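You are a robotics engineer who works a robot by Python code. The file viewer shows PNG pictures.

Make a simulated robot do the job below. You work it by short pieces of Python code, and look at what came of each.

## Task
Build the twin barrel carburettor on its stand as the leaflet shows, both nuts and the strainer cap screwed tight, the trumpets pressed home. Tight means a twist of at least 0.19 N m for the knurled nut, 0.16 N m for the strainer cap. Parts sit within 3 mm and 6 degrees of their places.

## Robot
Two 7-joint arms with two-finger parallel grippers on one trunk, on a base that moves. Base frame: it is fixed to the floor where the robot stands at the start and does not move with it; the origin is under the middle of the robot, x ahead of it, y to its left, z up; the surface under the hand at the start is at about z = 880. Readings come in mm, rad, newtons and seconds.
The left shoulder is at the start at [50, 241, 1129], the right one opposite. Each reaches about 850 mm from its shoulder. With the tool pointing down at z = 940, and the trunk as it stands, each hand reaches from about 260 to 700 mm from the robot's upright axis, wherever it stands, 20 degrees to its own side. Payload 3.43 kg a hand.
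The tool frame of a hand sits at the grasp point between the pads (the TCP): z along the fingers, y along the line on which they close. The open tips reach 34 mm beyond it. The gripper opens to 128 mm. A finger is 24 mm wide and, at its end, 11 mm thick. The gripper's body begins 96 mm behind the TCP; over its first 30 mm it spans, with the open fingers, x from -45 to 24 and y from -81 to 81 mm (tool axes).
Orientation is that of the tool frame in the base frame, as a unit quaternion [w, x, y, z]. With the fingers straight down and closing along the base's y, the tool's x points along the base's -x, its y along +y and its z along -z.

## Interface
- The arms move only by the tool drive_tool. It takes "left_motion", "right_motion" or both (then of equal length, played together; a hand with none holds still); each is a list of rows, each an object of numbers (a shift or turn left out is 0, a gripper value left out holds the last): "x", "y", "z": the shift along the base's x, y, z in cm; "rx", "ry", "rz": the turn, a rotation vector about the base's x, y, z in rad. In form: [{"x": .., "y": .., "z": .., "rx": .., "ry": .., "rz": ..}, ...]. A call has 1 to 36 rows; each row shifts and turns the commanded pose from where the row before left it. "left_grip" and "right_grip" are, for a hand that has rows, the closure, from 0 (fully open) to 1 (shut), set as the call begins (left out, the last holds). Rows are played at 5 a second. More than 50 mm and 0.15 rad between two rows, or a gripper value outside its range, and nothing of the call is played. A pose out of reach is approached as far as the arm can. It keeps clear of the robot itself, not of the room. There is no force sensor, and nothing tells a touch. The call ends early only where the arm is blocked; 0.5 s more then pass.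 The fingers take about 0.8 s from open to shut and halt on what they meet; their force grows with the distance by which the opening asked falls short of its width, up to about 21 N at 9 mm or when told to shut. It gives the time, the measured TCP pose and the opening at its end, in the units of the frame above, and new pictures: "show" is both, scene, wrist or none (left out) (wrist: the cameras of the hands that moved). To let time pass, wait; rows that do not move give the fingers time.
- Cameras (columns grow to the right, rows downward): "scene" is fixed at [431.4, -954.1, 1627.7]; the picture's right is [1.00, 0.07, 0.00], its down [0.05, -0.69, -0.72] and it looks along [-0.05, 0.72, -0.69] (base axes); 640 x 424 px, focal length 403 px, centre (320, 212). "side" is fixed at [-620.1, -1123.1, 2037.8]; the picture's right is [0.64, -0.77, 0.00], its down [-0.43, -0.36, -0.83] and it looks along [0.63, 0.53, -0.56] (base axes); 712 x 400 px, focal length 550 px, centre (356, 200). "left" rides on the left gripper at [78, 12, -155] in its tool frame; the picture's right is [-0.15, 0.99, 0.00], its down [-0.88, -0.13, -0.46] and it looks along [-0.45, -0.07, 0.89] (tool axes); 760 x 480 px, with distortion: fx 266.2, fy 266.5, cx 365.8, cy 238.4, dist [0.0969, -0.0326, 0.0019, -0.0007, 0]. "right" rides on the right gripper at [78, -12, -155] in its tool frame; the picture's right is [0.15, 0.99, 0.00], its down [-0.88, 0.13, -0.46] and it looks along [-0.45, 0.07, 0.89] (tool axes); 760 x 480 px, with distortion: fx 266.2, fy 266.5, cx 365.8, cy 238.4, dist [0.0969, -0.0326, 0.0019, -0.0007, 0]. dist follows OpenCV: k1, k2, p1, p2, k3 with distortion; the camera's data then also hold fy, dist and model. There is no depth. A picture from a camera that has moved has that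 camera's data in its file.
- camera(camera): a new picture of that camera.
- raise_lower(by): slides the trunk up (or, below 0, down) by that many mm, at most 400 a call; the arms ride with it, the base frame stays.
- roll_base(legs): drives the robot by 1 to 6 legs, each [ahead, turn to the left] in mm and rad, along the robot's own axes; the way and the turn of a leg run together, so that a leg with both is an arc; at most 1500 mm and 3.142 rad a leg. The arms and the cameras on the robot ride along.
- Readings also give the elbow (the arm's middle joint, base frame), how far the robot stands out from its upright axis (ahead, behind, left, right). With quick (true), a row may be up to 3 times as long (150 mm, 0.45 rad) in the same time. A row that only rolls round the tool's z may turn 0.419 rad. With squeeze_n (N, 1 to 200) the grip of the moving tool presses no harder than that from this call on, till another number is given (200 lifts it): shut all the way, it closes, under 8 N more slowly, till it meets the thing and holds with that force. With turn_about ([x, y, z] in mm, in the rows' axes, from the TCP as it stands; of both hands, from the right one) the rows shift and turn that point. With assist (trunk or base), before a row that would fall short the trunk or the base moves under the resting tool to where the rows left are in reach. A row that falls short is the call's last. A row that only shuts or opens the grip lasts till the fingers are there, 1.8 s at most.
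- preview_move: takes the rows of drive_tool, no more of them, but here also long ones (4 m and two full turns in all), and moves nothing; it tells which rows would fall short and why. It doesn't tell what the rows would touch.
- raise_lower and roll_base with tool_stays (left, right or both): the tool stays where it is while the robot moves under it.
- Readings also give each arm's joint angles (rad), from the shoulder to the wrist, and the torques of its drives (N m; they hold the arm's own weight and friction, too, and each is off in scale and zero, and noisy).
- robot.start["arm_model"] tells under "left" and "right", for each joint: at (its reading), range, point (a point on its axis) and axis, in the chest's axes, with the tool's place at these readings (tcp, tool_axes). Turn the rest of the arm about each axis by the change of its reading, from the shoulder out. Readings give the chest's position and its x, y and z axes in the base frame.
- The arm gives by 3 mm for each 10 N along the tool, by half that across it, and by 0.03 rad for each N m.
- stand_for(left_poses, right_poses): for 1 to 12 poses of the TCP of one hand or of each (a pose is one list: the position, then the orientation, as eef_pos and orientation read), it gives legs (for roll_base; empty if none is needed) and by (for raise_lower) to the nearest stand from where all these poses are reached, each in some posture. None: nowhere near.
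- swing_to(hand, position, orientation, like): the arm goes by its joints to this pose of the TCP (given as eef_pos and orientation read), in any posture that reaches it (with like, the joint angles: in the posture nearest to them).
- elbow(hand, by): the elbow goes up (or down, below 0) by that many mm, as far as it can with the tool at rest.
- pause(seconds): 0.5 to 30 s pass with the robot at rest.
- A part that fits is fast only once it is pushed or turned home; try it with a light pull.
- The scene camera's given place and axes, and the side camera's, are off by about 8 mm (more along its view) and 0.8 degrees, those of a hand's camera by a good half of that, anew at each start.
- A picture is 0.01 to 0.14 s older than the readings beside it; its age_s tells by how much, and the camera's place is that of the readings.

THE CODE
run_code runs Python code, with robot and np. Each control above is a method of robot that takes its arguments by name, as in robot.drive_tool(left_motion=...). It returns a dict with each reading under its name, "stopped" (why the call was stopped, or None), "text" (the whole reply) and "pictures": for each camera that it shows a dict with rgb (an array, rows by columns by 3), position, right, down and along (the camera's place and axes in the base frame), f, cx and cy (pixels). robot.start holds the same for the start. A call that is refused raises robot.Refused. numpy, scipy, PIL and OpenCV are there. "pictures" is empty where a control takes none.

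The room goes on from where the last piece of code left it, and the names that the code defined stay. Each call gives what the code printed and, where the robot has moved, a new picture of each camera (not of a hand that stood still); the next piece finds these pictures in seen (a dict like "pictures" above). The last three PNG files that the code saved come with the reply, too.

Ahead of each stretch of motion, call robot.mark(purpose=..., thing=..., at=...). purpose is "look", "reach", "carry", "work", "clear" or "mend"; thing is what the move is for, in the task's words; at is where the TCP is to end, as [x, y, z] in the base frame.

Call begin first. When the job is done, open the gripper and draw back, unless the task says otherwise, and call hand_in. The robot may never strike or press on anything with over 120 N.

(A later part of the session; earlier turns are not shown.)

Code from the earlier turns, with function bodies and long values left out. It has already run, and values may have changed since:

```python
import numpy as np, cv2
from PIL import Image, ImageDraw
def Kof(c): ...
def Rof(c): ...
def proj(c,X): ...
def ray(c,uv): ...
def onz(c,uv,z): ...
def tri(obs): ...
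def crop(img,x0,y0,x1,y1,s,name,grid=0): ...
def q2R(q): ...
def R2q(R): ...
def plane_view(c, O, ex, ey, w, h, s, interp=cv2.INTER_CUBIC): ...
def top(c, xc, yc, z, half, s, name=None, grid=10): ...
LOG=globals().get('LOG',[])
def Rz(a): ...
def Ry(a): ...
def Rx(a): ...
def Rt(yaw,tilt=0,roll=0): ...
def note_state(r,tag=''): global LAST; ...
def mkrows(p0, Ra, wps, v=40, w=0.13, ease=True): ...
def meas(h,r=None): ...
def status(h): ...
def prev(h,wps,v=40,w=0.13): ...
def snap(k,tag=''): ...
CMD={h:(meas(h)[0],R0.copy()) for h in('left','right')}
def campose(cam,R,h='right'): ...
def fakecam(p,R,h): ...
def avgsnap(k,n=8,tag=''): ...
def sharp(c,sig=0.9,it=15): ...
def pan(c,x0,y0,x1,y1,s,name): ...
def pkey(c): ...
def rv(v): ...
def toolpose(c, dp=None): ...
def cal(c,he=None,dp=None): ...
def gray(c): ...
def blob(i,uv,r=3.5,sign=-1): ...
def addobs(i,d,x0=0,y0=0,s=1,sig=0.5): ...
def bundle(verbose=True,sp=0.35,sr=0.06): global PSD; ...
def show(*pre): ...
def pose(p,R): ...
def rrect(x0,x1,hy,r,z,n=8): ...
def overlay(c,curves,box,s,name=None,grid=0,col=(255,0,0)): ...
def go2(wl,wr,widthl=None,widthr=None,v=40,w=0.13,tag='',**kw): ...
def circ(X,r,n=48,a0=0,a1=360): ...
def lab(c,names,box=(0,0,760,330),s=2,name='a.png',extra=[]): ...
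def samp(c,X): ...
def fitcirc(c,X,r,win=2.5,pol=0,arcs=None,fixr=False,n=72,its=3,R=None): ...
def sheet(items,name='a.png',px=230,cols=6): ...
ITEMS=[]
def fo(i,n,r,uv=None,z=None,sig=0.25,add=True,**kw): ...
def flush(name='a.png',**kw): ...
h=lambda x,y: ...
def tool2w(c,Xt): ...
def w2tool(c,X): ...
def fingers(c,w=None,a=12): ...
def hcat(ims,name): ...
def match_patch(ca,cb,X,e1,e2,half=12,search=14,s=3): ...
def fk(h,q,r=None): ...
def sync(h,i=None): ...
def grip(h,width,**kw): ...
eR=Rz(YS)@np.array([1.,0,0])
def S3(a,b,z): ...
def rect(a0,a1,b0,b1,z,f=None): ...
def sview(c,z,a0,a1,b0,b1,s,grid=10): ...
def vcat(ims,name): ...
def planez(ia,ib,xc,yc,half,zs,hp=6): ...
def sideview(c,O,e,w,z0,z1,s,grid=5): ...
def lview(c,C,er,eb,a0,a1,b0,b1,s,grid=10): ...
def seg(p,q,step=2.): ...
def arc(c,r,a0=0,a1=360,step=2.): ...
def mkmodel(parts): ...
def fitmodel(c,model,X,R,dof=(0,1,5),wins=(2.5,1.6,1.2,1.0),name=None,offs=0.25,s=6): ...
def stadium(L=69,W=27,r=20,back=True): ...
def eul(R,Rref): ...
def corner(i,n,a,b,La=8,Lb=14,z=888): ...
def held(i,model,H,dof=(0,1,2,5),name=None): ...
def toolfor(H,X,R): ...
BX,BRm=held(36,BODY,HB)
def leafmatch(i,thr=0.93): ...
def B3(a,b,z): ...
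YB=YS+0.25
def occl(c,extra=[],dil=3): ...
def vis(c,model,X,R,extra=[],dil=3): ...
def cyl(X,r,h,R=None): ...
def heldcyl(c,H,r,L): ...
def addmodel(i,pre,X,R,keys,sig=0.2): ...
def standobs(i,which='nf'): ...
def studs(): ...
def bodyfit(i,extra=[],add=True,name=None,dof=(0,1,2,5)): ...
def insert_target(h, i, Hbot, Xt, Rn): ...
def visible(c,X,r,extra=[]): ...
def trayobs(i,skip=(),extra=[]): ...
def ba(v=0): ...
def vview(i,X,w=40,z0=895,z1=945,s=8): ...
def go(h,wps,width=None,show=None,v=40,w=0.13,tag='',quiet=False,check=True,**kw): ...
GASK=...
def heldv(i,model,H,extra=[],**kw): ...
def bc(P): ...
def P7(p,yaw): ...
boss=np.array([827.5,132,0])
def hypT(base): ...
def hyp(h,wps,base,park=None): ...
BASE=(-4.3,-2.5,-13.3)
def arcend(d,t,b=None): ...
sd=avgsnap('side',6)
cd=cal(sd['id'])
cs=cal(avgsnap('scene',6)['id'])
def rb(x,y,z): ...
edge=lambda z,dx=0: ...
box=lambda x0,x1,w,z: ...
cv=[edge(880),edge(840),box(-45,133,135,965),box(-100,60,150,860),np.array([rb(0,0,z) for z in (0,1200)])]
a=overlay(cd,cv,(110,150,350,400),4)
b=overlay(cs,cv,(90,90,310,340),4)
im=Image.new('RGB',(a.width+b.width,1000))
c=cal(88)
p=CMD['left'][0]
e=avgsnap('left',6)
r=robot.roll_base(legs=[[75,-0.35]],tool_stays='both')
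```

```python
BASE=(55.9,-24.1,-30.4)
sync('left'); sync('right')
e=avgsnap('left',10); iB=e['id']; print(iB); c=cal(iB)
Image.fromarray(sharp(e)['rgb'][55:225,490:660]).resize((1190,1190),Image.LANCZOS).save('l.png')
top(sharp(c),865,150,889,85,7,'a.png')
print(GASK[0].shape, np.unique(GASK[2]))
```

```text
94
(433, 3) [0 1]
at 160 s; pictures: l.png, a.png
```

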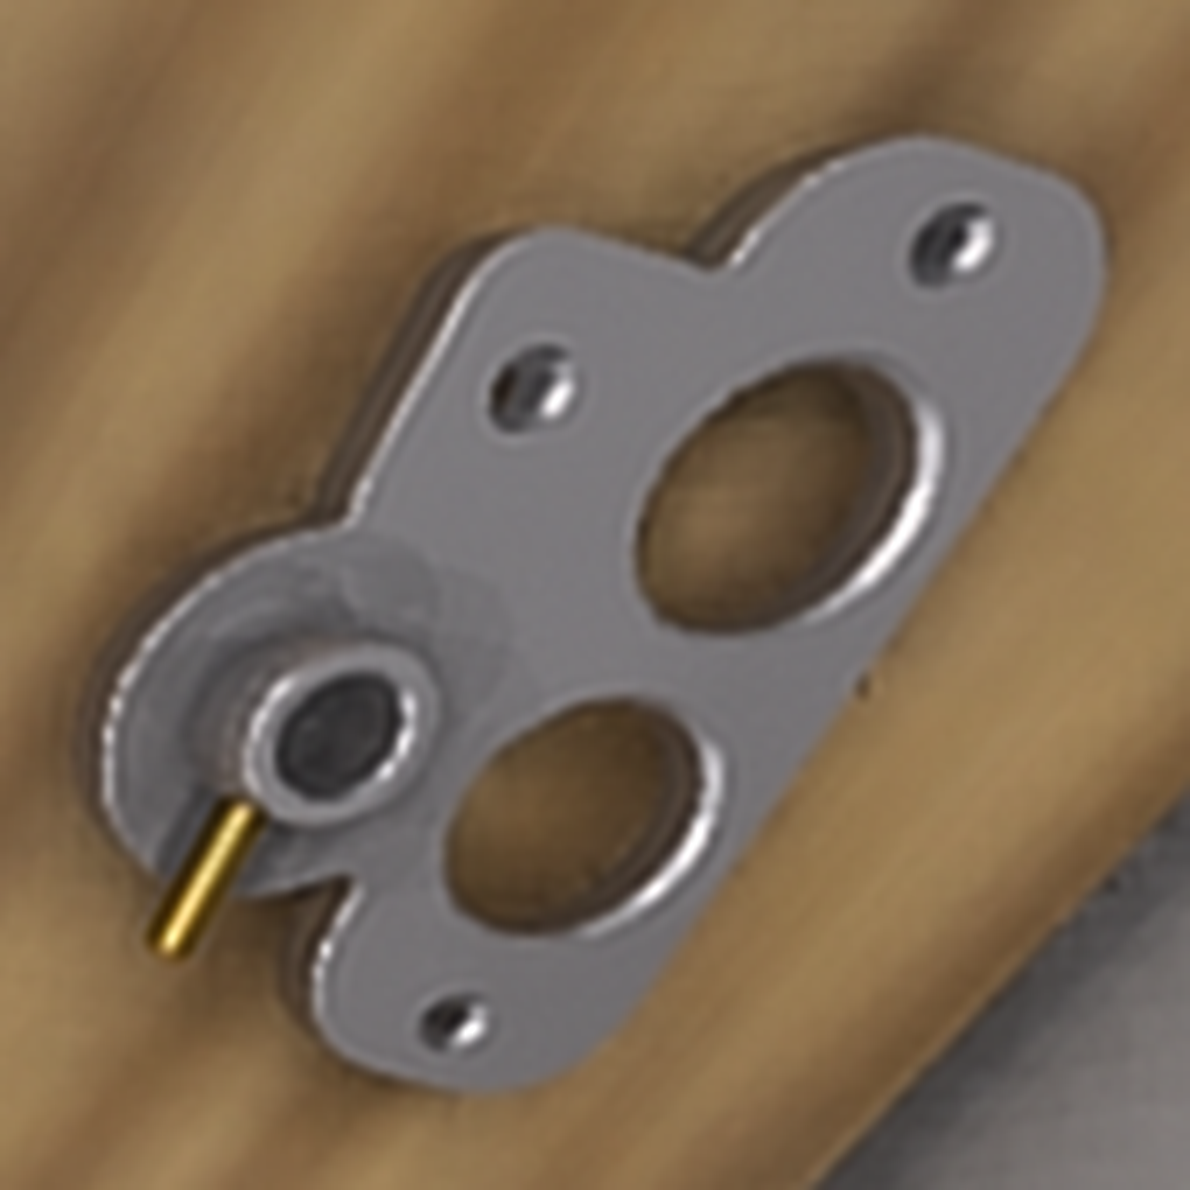

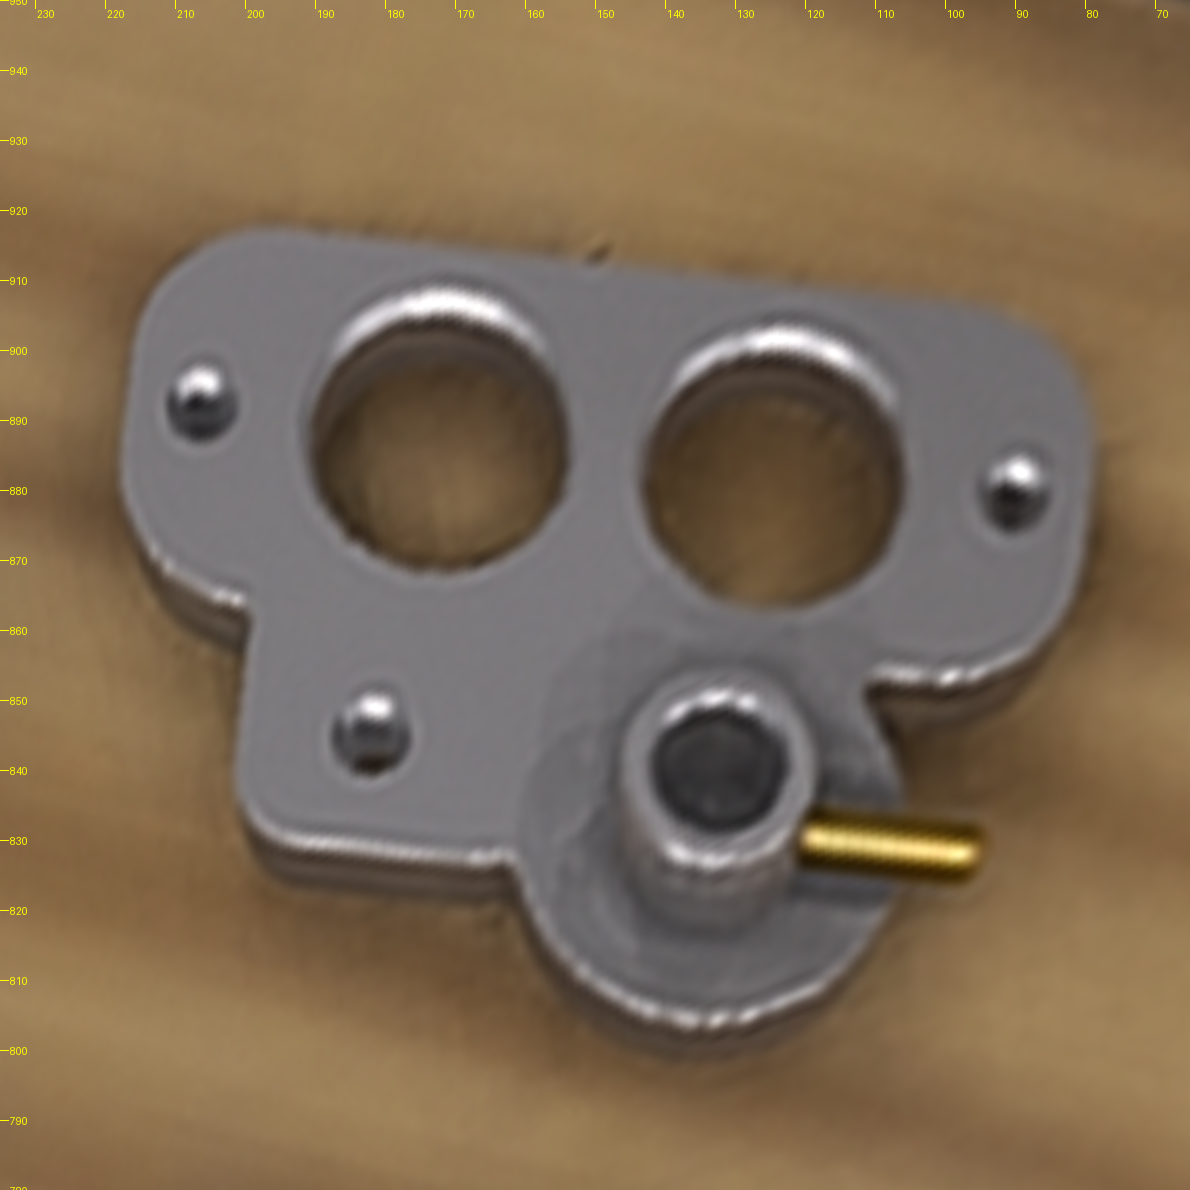

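```python
Rk=Rt(-72.0)
go('left',[([760,114,1015],Rk,40),([818,130,985],Rk,35),([829,133,966],Rk,20),([829,133,966],Rk)])
e=avgsnap('left',10); iC=e['id']; print(iC); c=cal(iC)
top(sharp(c),865,150,889,85,7,'a.png')
```

```text
left t 162.1 pos [826.1 131.7 967.9] err [-2.9 -1.3  1.9] roterr(deg) [-0.16 -0.03 -0.18] w 50.5 stopped None
   q [1.581, 0.698, -1.66, 0.442, 1.649, -1.543, -0.99] tau [17.41, -0.49, 2.63, -0.92, -0.24, 0.11, -0.03] chest [59.2, -23.4, 1210.0]
95
at 162 s; pictures: scene, left, side, a.png
```

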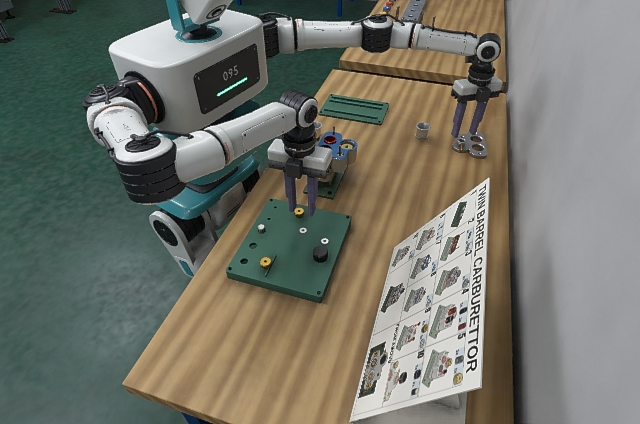

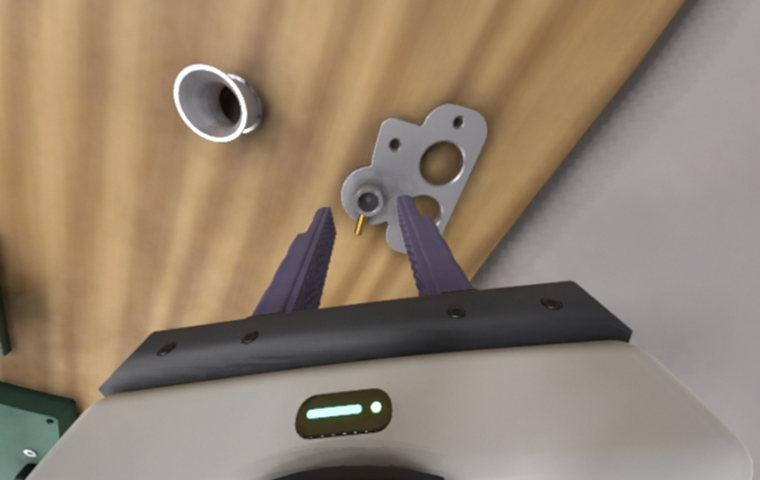

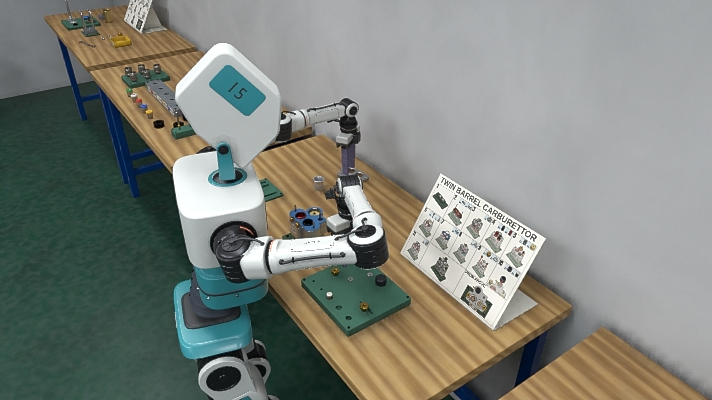

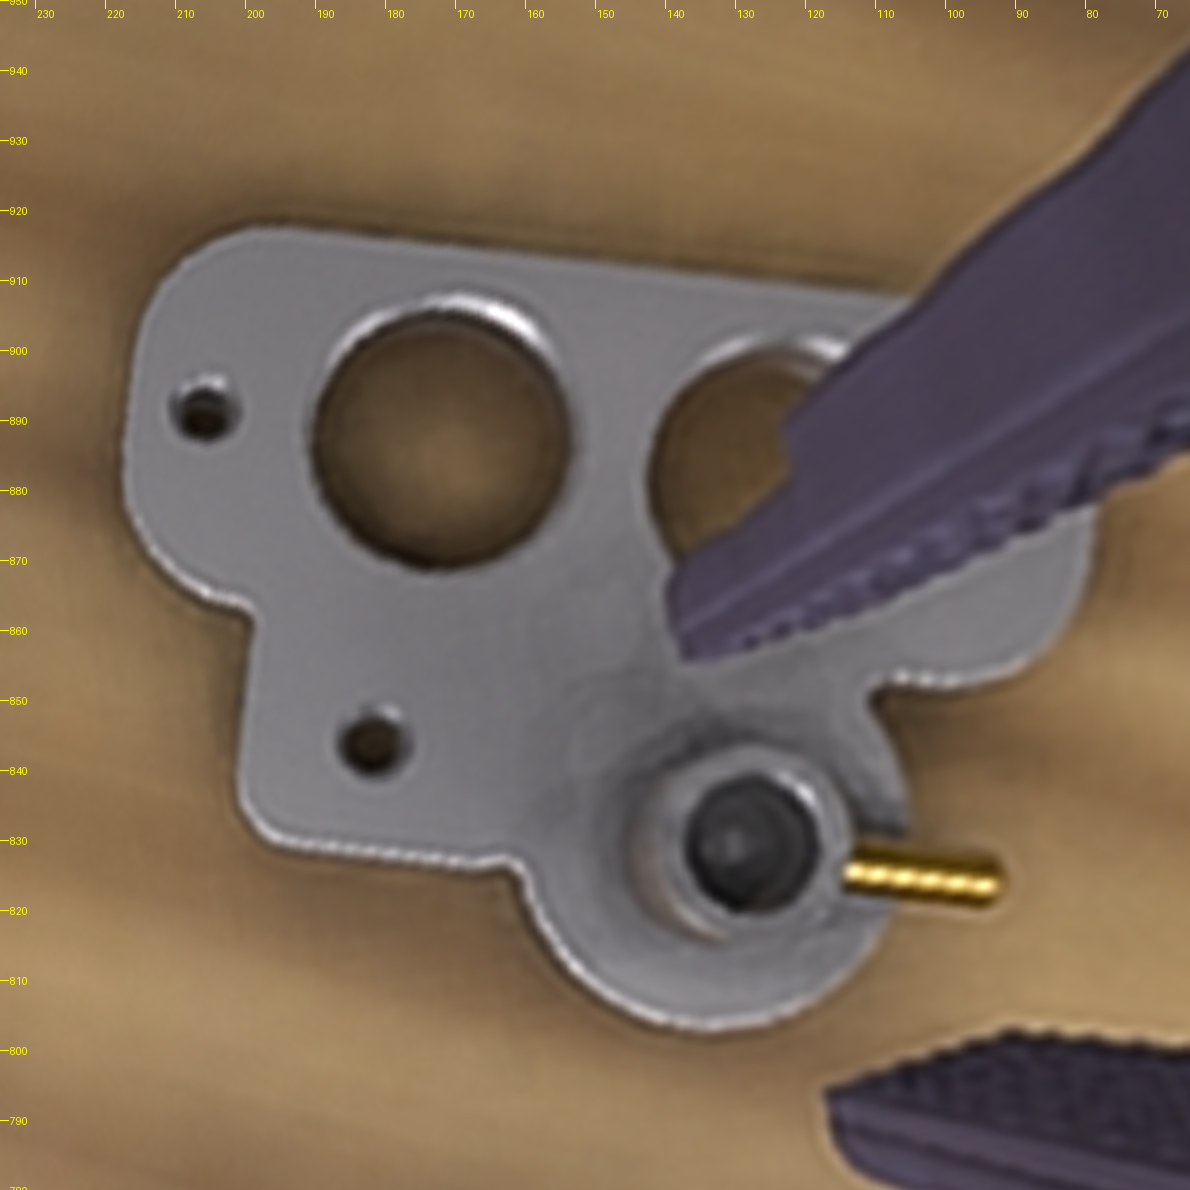

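```python
cB,cC=cal(94),cal(95)
def fromtop(c,p): return proj(c,[p[0],p[1],889])[0]
Xb,res_=tri([(cB,fromtop(cB,(840.7,132.2))),(cC,fromtop(cC,(829.6,127.7)))]); print('boss top',Xb,res_)
Xp,res_=tri([(cB,fromtop(cB,(828,95.5))),(cC,fromtop(cC,(823.7,92)))]); print('pipe end',Xp,res_)
outl=GASK[2]==0
print(GASK[0][GASK[2]==0].shape)
COV=(np.r_[GASK[0][outl]],np.r_[GASK[1][outl]],np.r_[GASK[2][outl]])
extra=mkmodel([(arc((-24,0),19.0,20,160),0,1),(arc((24,0),19.0,20,160),0,1),(arc((58,0),5,20,160,1.),0,2),(arc((29,44),5.4,20,160,1.),0,2)])
COV=tuple(np.r_[a,b] for a,b in zip(COV,extra))
X0=np.array([886,148,889.]); R0c=Rz(84)
for i,nm in((94,'a.png'),(95,'b.png')):
    c=cal(i); ex=[cyl(Xb,14,22),np.array([Xp+[dx,dy,dz] for dx in(-4,6) for dy in(-3,28) for dz in(-4,4)])]
    Xc,Rc_=fitmodel(c,vis(c,COV,X0,R0c,ex,2),X0,R0c,dof=(0,1,5),name=nm); print(Xc,eul(Rc_,np.eye(3)),'boss',Xc+Rc_@[-19.5,51,0], Rc_.T@(Xb-Xc))
for i in(94,95):
    X_,r_,rms,E=fitcirc(cal(i),Xb,8.9,win=1.8,pol=1); print(i,X_,r_); ITEMS.append((cal(i),X_,r_,E,str(i)))
flush('c.png',px=400)
```

```text
boss top [828.41 134.25 908.45] [array([-0. , -0.1]), array([0. , 0.1])]
pipe end [823.12  96.93 897.9 ] [array([0.1, 0.5]), array([-0.2, -0.6])]
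(189, 3)
   fit med 0.10 px, ok 250/250, off [ 0.32  0.08 -0.67]
[884.71 148.19 889.  ] [ 0.    0.   83.74] boss [831.89 134.37 889.  ] [-20.    54.45  19.45]
   fit med 0.18 px, ok 201/201, off [ 0.6  -0.08 -0.6 ]
[884.56 147.55 889.  ] [ 0.    0.   83.61] boss [831.7  133.85 889.  ] [-19.47  54.32  19.45]
94 [827.72 134.37 908.45] 8.705424625910299
95 [828.1  134.27 908.45] 8.906380892295696
at 162 s; pictures: a.png, b.png, c.png
```

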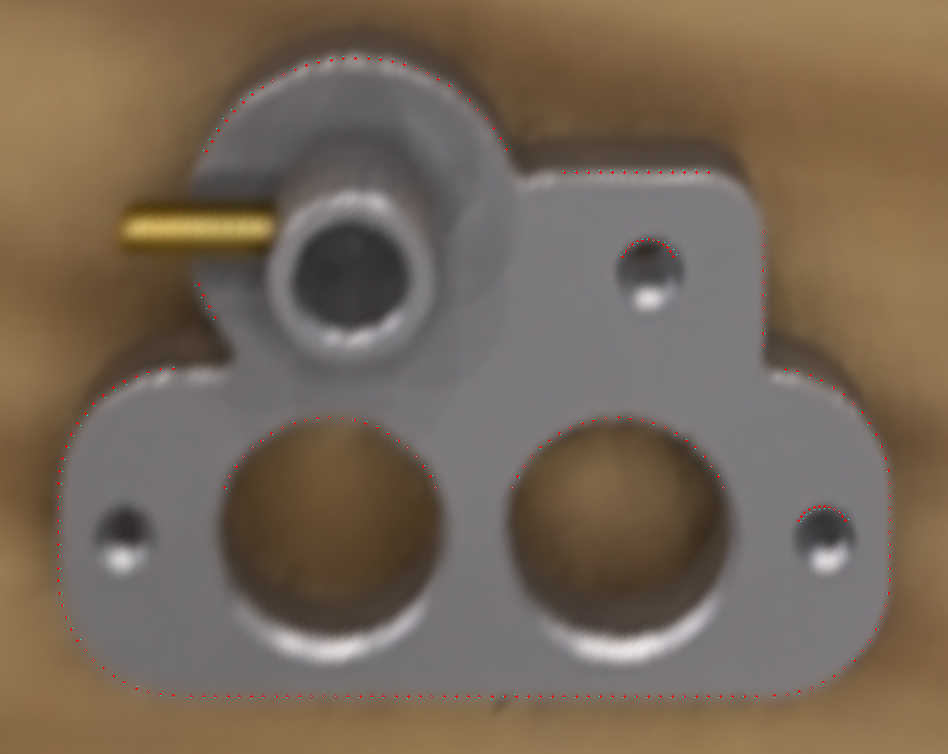

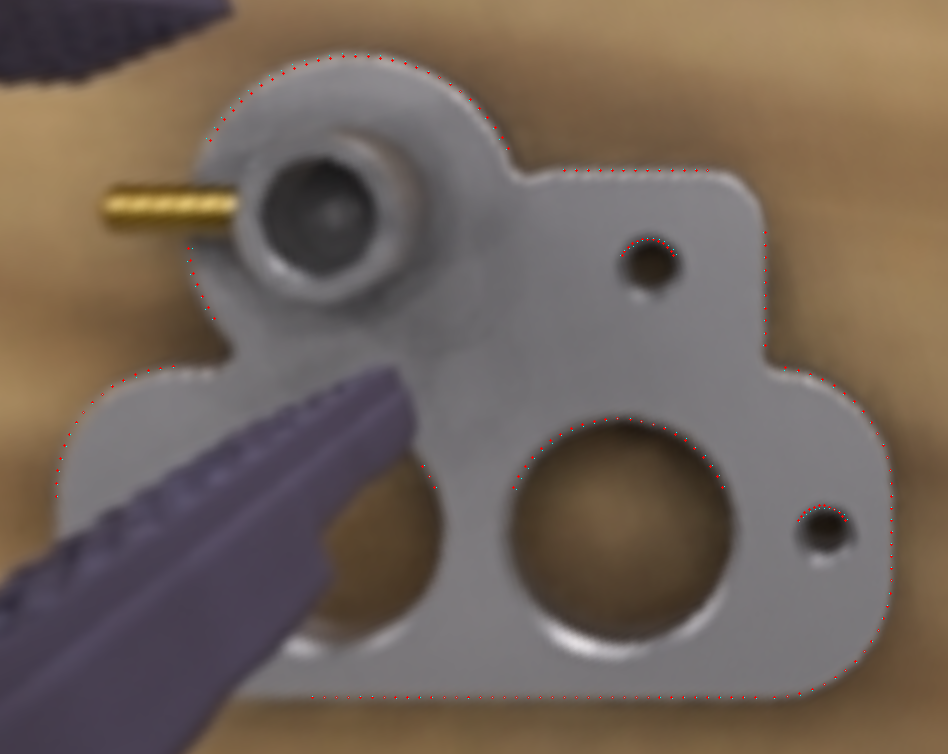

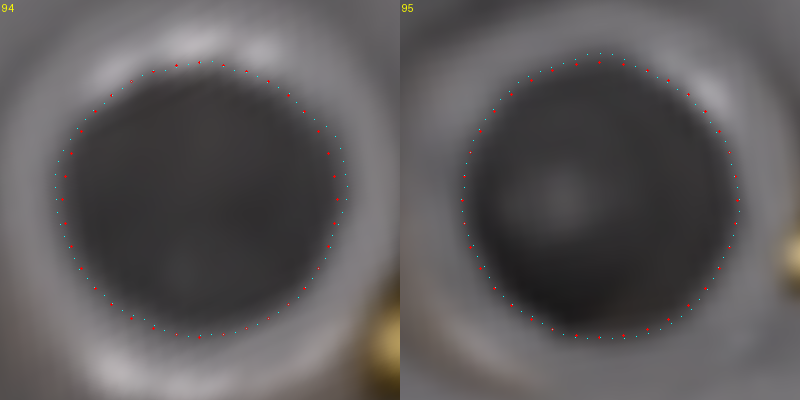

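```python
go('left',[([829.8,134.6,945],Rk,22),([829.8,134.6,927.5],Rk,10),([829.8,134.6,927.5],Rk)])
e=avgsnap('left',8); i=e['id']; print(i); c=cal(i)
X_,r_,rms,E=fitcirc(c,Xb,8.9,win=2.5,pol=1); print(X_,r_,w2tool(c,X_))
ex=[cyl(Xb,14,22),np.array([Xp+[dx,dy,dz] for dx in(-4,6) for dy in(-3,28) for dz in(-4,4)])]
X1,R1=fitmodel(c,vis(c,COV,Xc,Rc_,ex,2),Xc,Rc_,dof=(0,1,2,5),name='a.png'); print(X1,eul(R1,np.eye(3)),w2tool(c,X1))
```

```text
left t 163.3 pos [828.8 132.3 925.3] err [-1.  -2.3 -2.2] roterr(deg) [-0.16 -0.03 -0.18] w 50.5 stopped None
   q [1.496, 0.66, -1.63, 0.356, 1.651, -1.477, -1.037] tau [17.19, 0.21, 2.13, -0.95, -0.19, 0.07, 0.0] chest [59.4, -23.7, 1210.0]
96
[828.53 133.61 908.45] 8.904370551913958 [[ 1.24  0.11 16.86]]
   fit med 0.14 px, ok 191/191, off [ 0.06  0.11 -0.56]
[884.33 146.61 889.71] [ 0.    0.   83.64] [[-3.14 57.21 35.66]]
at 163 s; pictures: scene, left, side, a.png
```

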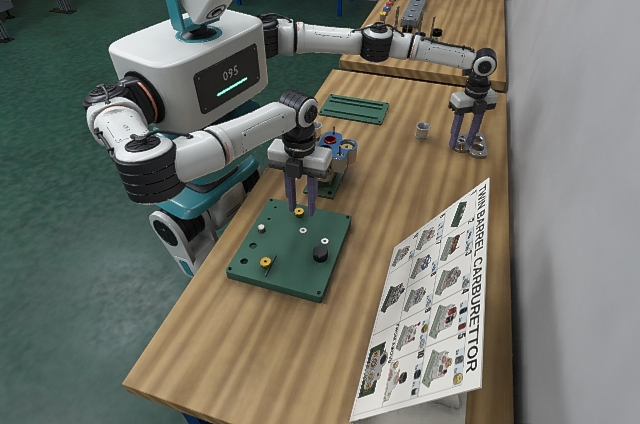

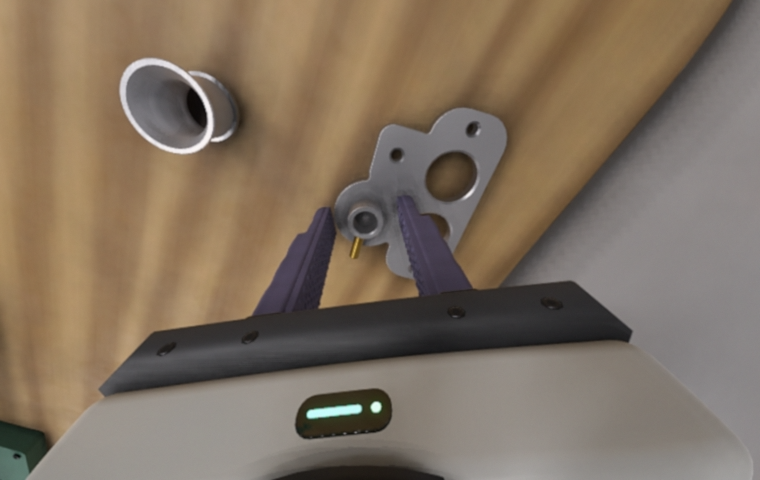

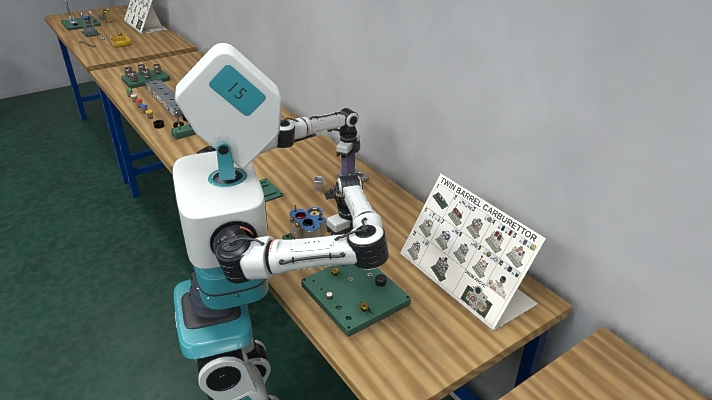

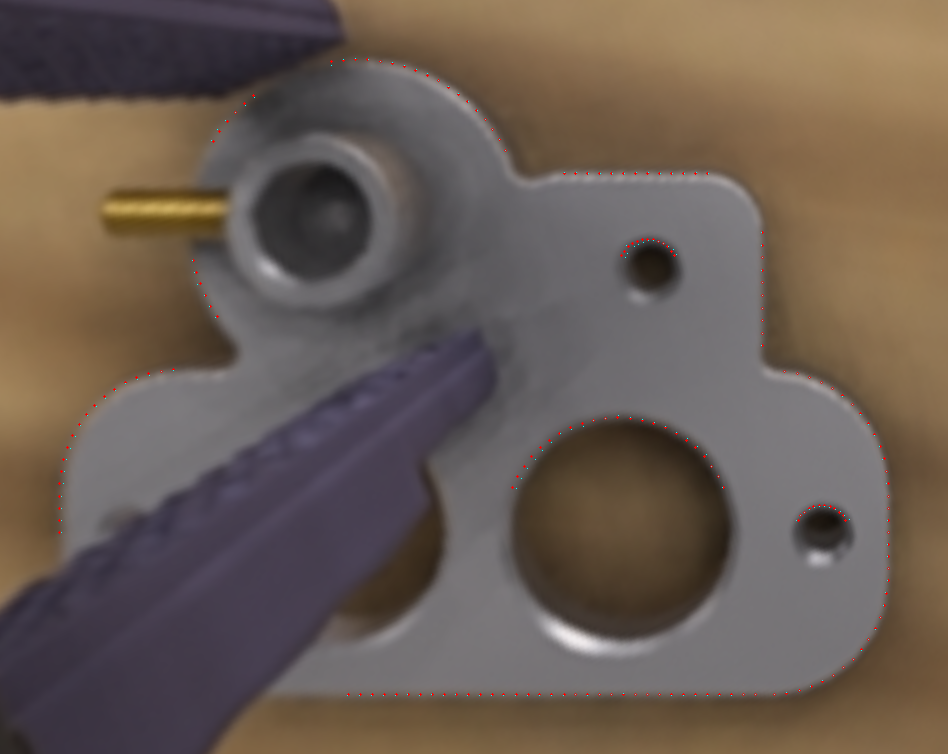

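```python
grip('left',0)
e=avgsnap('left',6); i=e['id']; c=cal(i)
X1,R1=fitmodel(c,vis(c,COV,X1,R1,ex,2),X1,R1,dof=(0,1,2,5)); pt,Rt_=toolpose(e); HC=(Rt_.T@(X1-pt),Rt_.T@R1); print(HC[0],eul(R1,np.eye(3)))
BOSS=np.array([-19.7,54.3,19.4])
def covex(X,R): return [cyl(X+R@BOSS,14,22,R),np.array([X+R@[a,b,z] for a in(-60,-30) for b in(50,59) for z in(4,13)])]
def heldcov(i,name='a.png',dof=(0,1,2,3,4,5),H=None):
    H=H or HC; pt,Rt_=toolpose(LOG[i]); return heldv(i,COV,H,covex(pt+Rt_@H[0],Rt_@H[1]),dof=dof,name=name)
robot.mark(purpose='carry',thing='cover',at=[float(x) for x in B3(-19.7,54.3,1039)])
p=CMD['left'][0]
go('left',[(p+[-1,0,8],None,8),(p+[-8,-2,36],None,30)])
e=avgsnap('left',8); X,R=heldcov(e['id']); print(e['id'],X,eul(R,R1))
```

```text
left t 164.0 pos [828.8 132.3 925.2] err [-1.  -2.3 -2.3] roterr(deg) [-0.16 -0.03 -0.18] w 25.8 stopped None
   q [1.496, 0.66, -1.63, 0.356, 1.651, -1.477, -1.037] tau [17.34, 0.33, 2.64, -1.02, -0.18, 0.09, -0.05] chest [59.4, -23.5, 1210.0]
   fit med 0.11 px, ok 181/181, off [ 0.02  0.15 -0.47]
[-3.26 57.01 35.19] [ 0.    0.   83.61]
left t 165.1 pos [822.7 133.2 963.6] err [0.9 0.6 0.1] roterr(deg) [-0.16 -0.03 -0.18] w 25.8 stopped None
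   q [1.592, 0.742, -1.705, 0.525, 1.686, -1.524, -0.951] tau [18.35, -1.37, 3.99, -1.7, -0.16, -0.01, -0.13] chest [59.8, -23.5, 1209.9]
   fit med 0.12 px, ok 176/176, off [-0.18 -0.04 -0.27]
   in tool [-3.04 56.89 34.64] [-0.58  0.12  0.05]
98 [877.77 147.56 928.87] [-0.27 -0.36 -0.07]
at 165 s; pictures: scene, left, side, a.png
```

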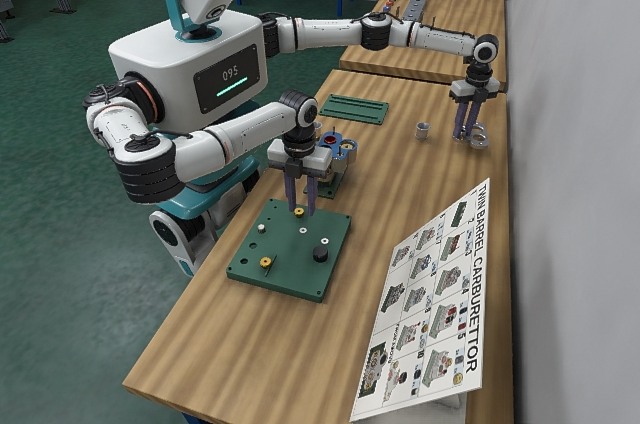

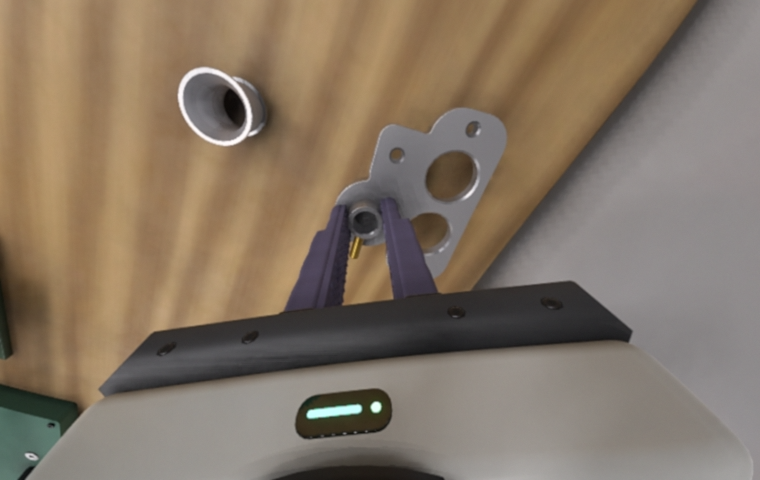

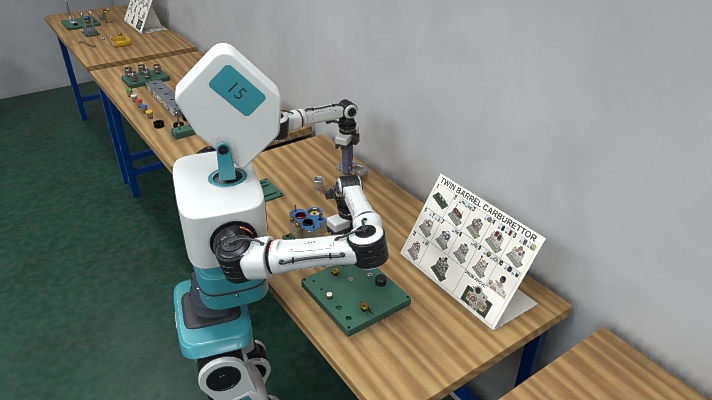

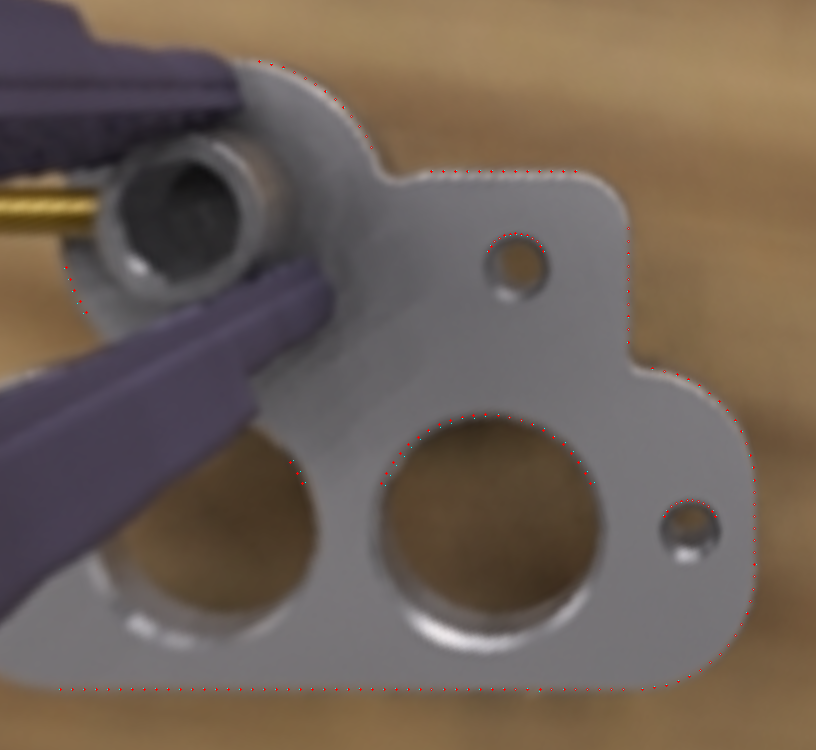

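```python
HC=(np.array([-3.15,56.95,35.0]),HC[1])
pa,Ra=toolfor(HC,[409.2,-37.5,1036],Rz(YB)); print(pa,eul(Ra,Rt(-260)))
go('left',[([790,124,1000],Rt(-82),40),([730,100,1045],Rt(-112),40),([620,50,1078],Rt(-175),40),([510,-5,1082],Rt(-236),40),(pa+[3,2,6],Ra,25),(pa,Ra,8),(pa,Ra)],w=0.145)
e=avgsnap('left',10); i=e['id']; X,R=heldcov(i); print(i,X,bc(X),eul(R,Rz(YB)))
Image.fromarray(sharp(e)['rgb'][40:320,280:600]).resize((1280,1120),Image.LANCZOS).save('l.png')
```

```text
[ 465.94  -31.   1070.88] [ 0.02  0.13 -0.28]
left t 170.6 pos [ 465.5  -30.4 1070.2] err [-0.44  0.6  -0.68] roterr(deg) [0.13 0.05 0.09] w 25.8 stopped None
   q [1.82, 0.916, -1.501, 2.155, 1.852, -1.709, -2.749] tau [12.33, -1.94, 6.5, -2.47, -0.04, 0.13, -0.02] chest [59.4, -23.1, 1207.6]
   fit med 0.13 px, ok 176/176, off [-0.23  0.72 -0.11]
   in tool [-3.23 57.25 34.78] [ 0.61  0.4  -0.07]
99 [ 408.37  -37.01 1035.7 ] [  -0.56   -0.76 1035.7 ] [ 0.23 -0.53  0.07]
at 171 s; pictures: scene, left, side, a.png, l.png
```

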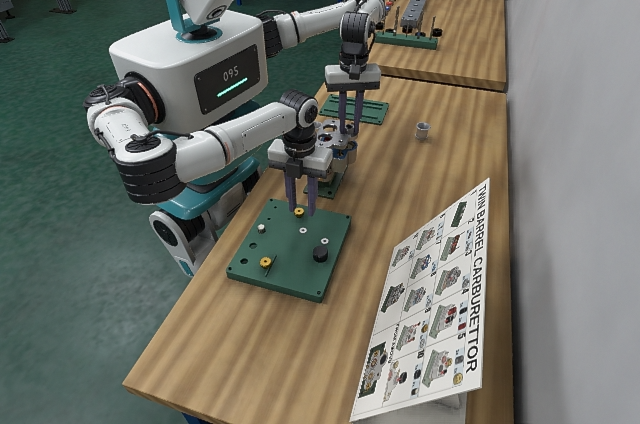

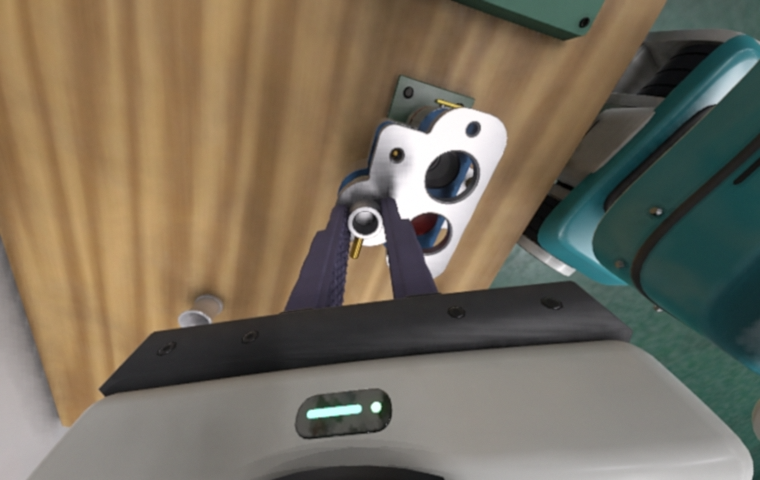

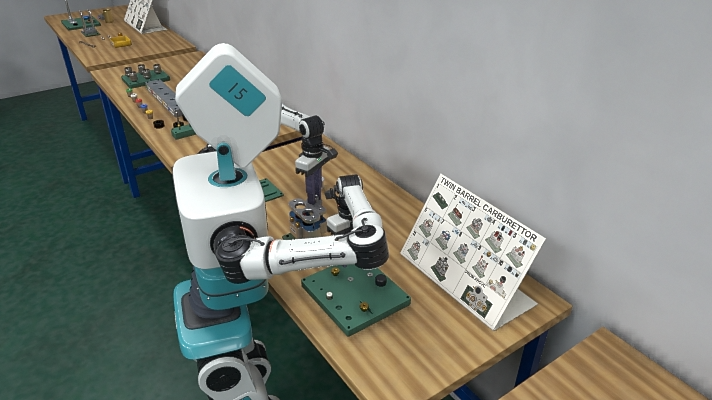

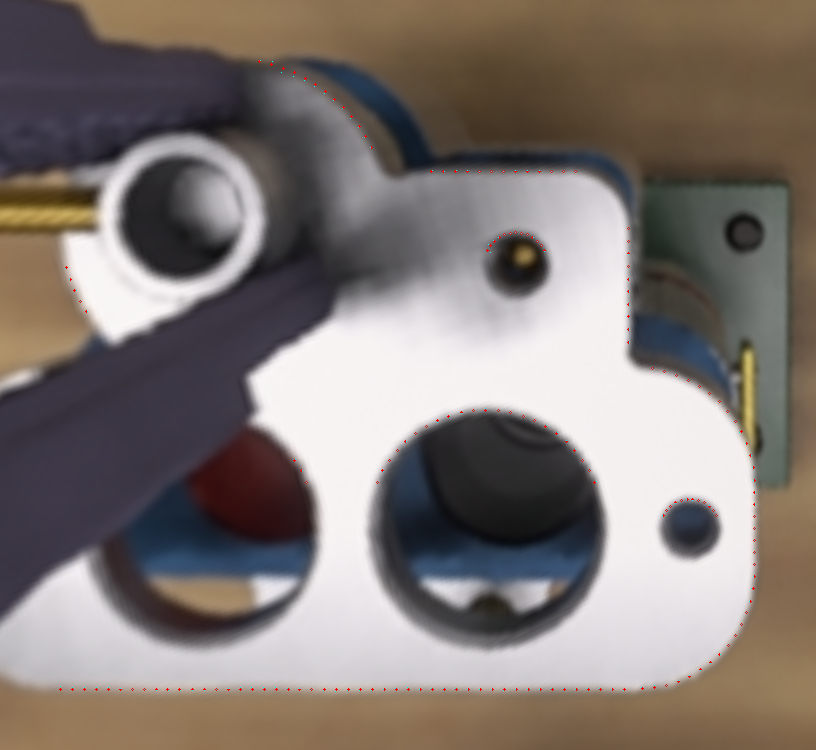

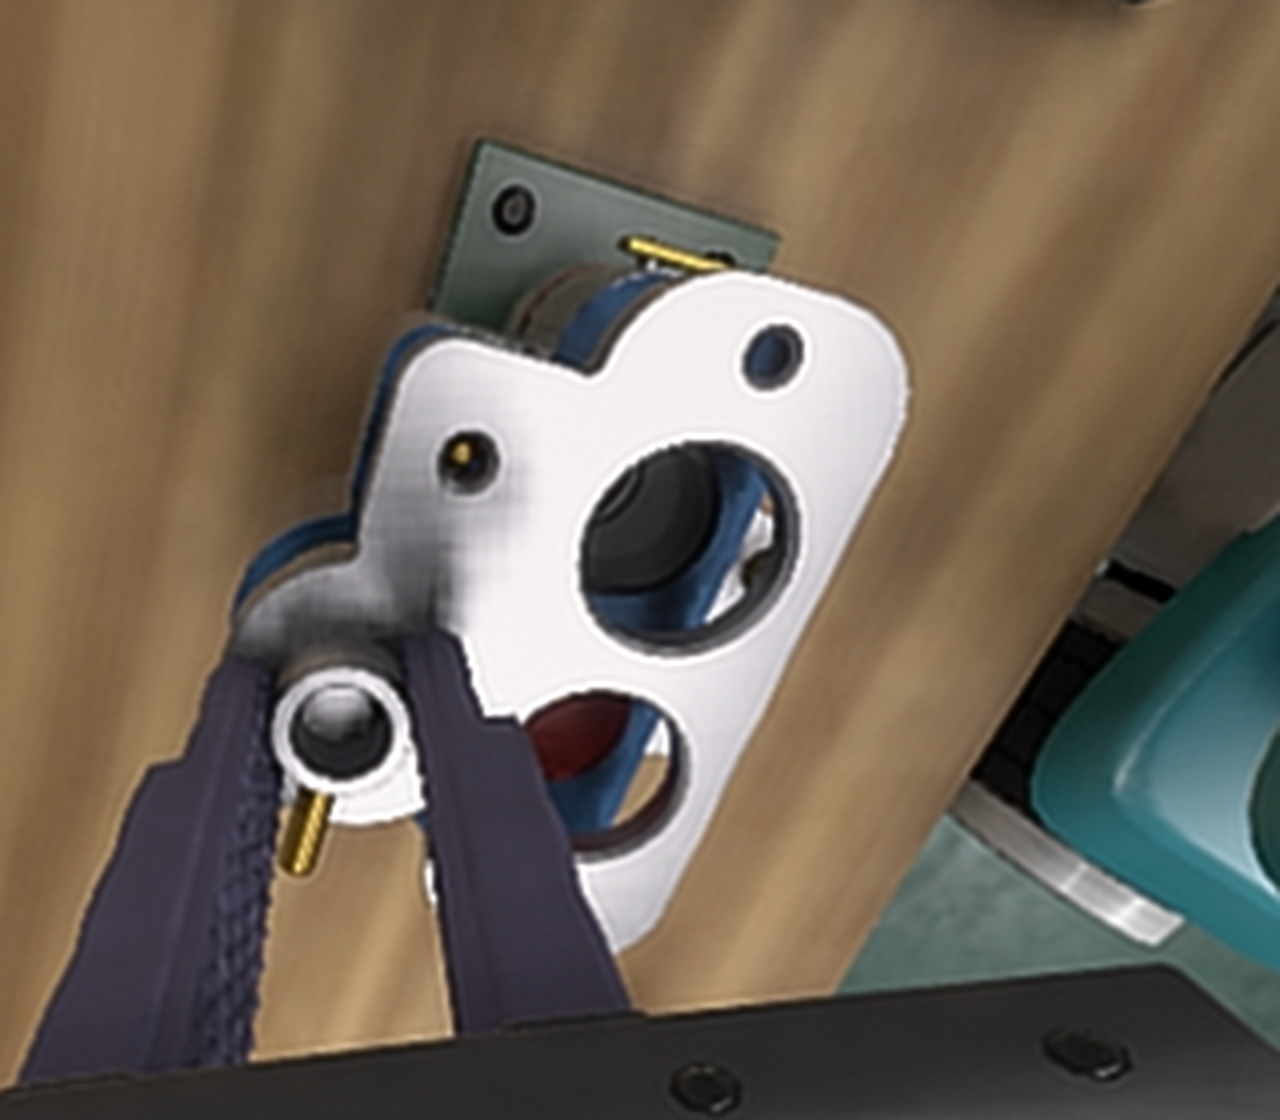

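```python
def covmask(c,X,R):
    m=np.zeros(c['rgb'].shape[:2],np.uint8)
    def poly(P,z): return np.round(proj(c,X+np.c_[P,np.full(len(P),z)]@R.T)*8).astype(np.int32)
    st=np.concatenate([arc((49,7),20,0,90)[0],arc((-49,7),20,90,180)[0],arc((-49,-7),20,180,270)[0],arc((49,-7),20,270,360)[0]])
    for P in (st,np.array([[0,20],[48,20],[48,54],[42,59.7],[0,59.7]]),arc((-19.5,51),27.7)[0]):
        cv2.fillConvexPoly(m,cv2.convexHull(np.r_[poly(P,0),poly(P,-10)]),1,shift=3)
    for s_ in(-24,24):
        a=np.zeros_like(m); b=np.zeros_like(m); cv2.fillPoly(a,[poly(arc((s_,0),18.3)[0],-1.5)],1,shift=3); cv2.fillPoly(b,[poly(arc((s_,0),18.3)[0],-10)],1,shift=3); m[(a&b)>0]=0
    return m
def gaskfit(i,X,R,name='b.png',dof=(0,1,5),zt=992.):
    c=cal(i); X0=np.array([BX[0],BX[1],zt]); R0_=Rz(YB)
    M=tuple(np.r_[a[GASK[2]==0],b] for a,b in zip(GASK,mkmodel([(arc((24,0),17.6,200,340),998-zt,1),(arc((-24,0),17.6,200,340),998-zt,1)])))
    M=vis(c,M,X0,R0_,[],2); m=cv2.dilate(covmask(c,X,R),np.ones((5,5),np.uint8)); uv=np.round(proj(c,X0+M[0]@R0_.T)).astype(int); ok=m[uv[:,1],uv[:,0]]==0
    M=tuple(a[ok] for a in M); Xg,Rg=fitmodel(c,M,X0,R0_,dof=dof,name=name,wins=(2,1.4,1.1,1.0)); print('gasket',bc(Xg),eul(Rg,Rz(YB))); return Xg,Rg
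Xg,Rg=gaskfit(99,X,R)
c=cal(99); u=blob(99,[280+461/4-.5,40+453/4-.5],2.2,1); print('rod',bc(onz(c,u,1018)[0]),'hole',bc(X+R@[29,44,-10]),'studhole',bc(X+R@[58,0,-10]),bc(X+R@[-58,0,-10]))
```

```text
fit med 0.11 px, ok 95/95, off [0.02 0.47]
gasket [ -1.36  -0.47 992.  ] [ 0.    0.   -0.25]
rod [  27.35   42.27 1018.  ] hole [  28.14   43.48 1025.87] studhole [  57.38   -0.36 1025.35] [ -58.62   -1.   1026.06]
at 171 s; pictures: b.png
```

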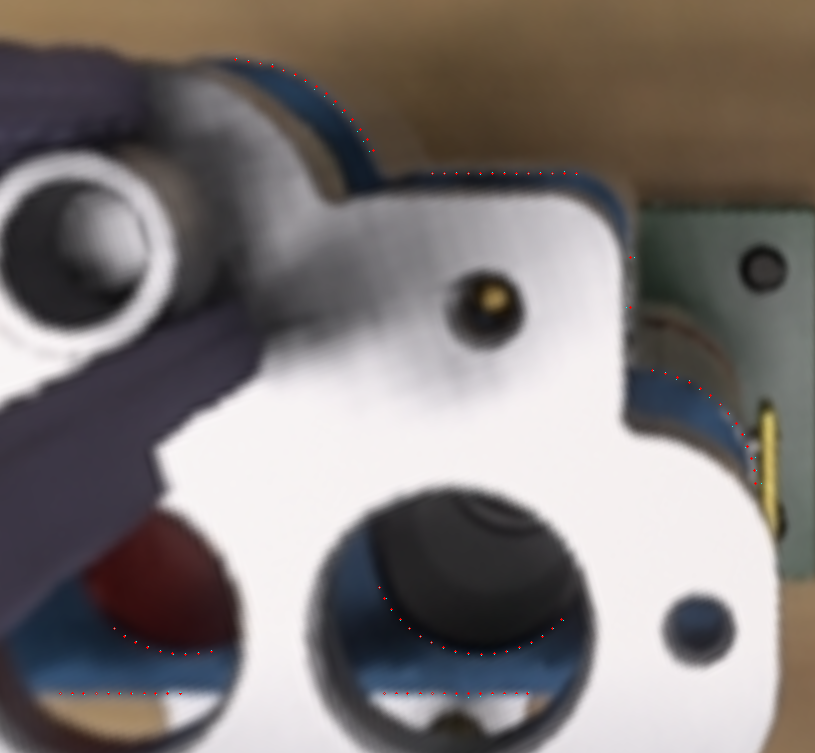

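```python
p=CMD['left'][0]-0.5*eR
go('left',[(p+[0,0,-5],None,5),(p+[0,0,-14],None,3),(p+[0,0,-14],None)])
e=avgsnap('left',8); i=e['id']; X,R=heldcov(i); print(i,X,bc(X),eul(R,Rz(YB)))
Xg,Rg=gaskfit(i,X,R,name=None)
```

```text
left t 171.9 pos [ 465.6  -30.3 1055.4] err [-0.47  0.22 -1.48] roterr(deg) [ 0.14 -0.11  0.09] w 25.8 stopped None
   q [1.789, 0.925, -1.515, 2.173, 1.813, -1.686, -2.747] tau [11.59, -1.59, 6.34, -1.74, 0.38, 0.18, -0.06] chest [59.6, -23.2, 1207.6]
   fit med 0.14 px, ok 176/176, off [-0.26  0.68 -0.09]
   in tool [-3.23 57.15 34.63] [ 0.7   0.34 -0.13]
100 [ 408.56  -36.84 1021.07] [  -0.77   -0.62 1021.07] [ 0.16 -0.59 -0.03]
   fit med 0.12 px, ok 54/54, off [-0.14  0.17]
gasket [ -1.79  -0.6  992.  ] [ 0.    0.   -0.55]
at 172 s; pictures: scene, left, side, a.png
```

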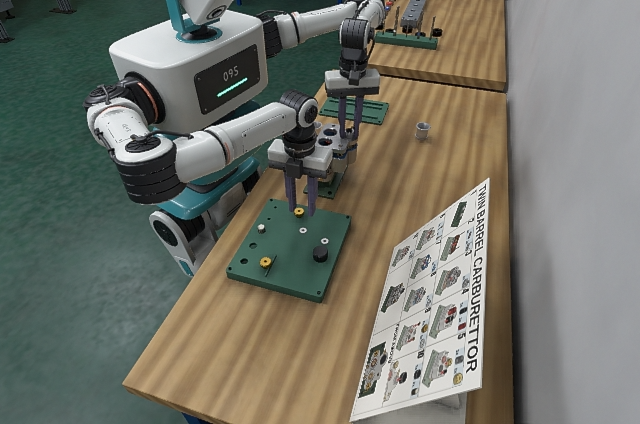

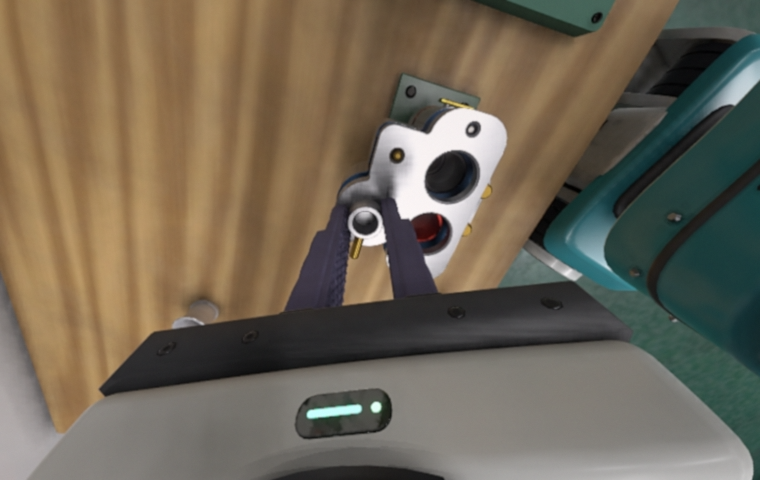

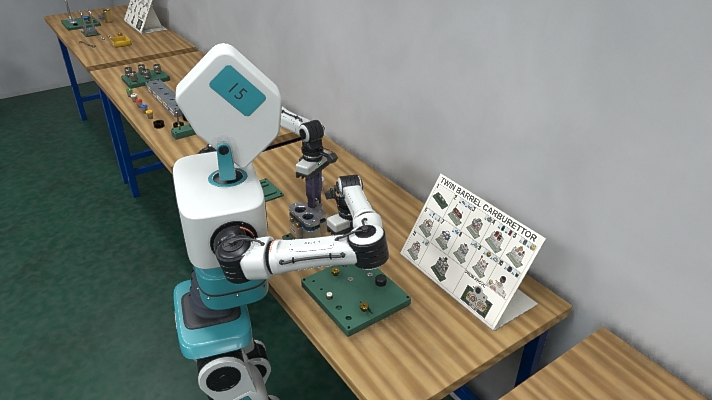

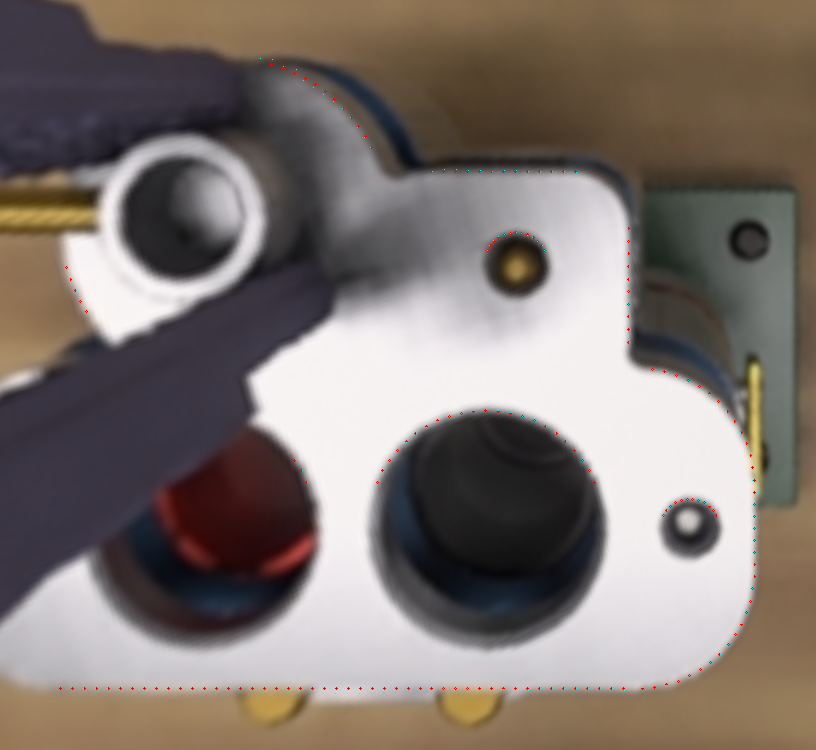

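```python
p=CMD['left'][0]-0.4*eR
go('left',[(p+[0,0,-10],None,5),(p+[0,0,-17],None,2.5),(p+[0,0,-17],None)])
e=avgsnap('left',8); i=e['id']; X,R=heldcov(i); print(i,X,bc(X),eul(R,Rz(YB)))
```

```text
left t 173.4 pos [ 466.6  -29.9 1040.3] err [0.43 0.23 0.42] roterr(deg) [-0.03  0.03  0.09] w 25.8 stopped None
   q [1.756, 0.932, -1.532, 2.185, 1.773, -1.66, -2.747] tau [11.13, -1.65, 5.79, -1.69, -0.15, 0.1, -0.08] chest [59.2, -23.1, 1207.7]
   fit med 0.11 px, ok 176/176, off [-0.26  0.72 -0.06]
   in tool [-3.29 57.3  34.74] [ 0.33  0.64 -0.11]
101 [ 409.4   -36.43 1005.86] [  -1.37    0.09 1005.86] [ 0.61 -0.29  0.05]
at 173 s; pictures: scene, left, side, a.png
```

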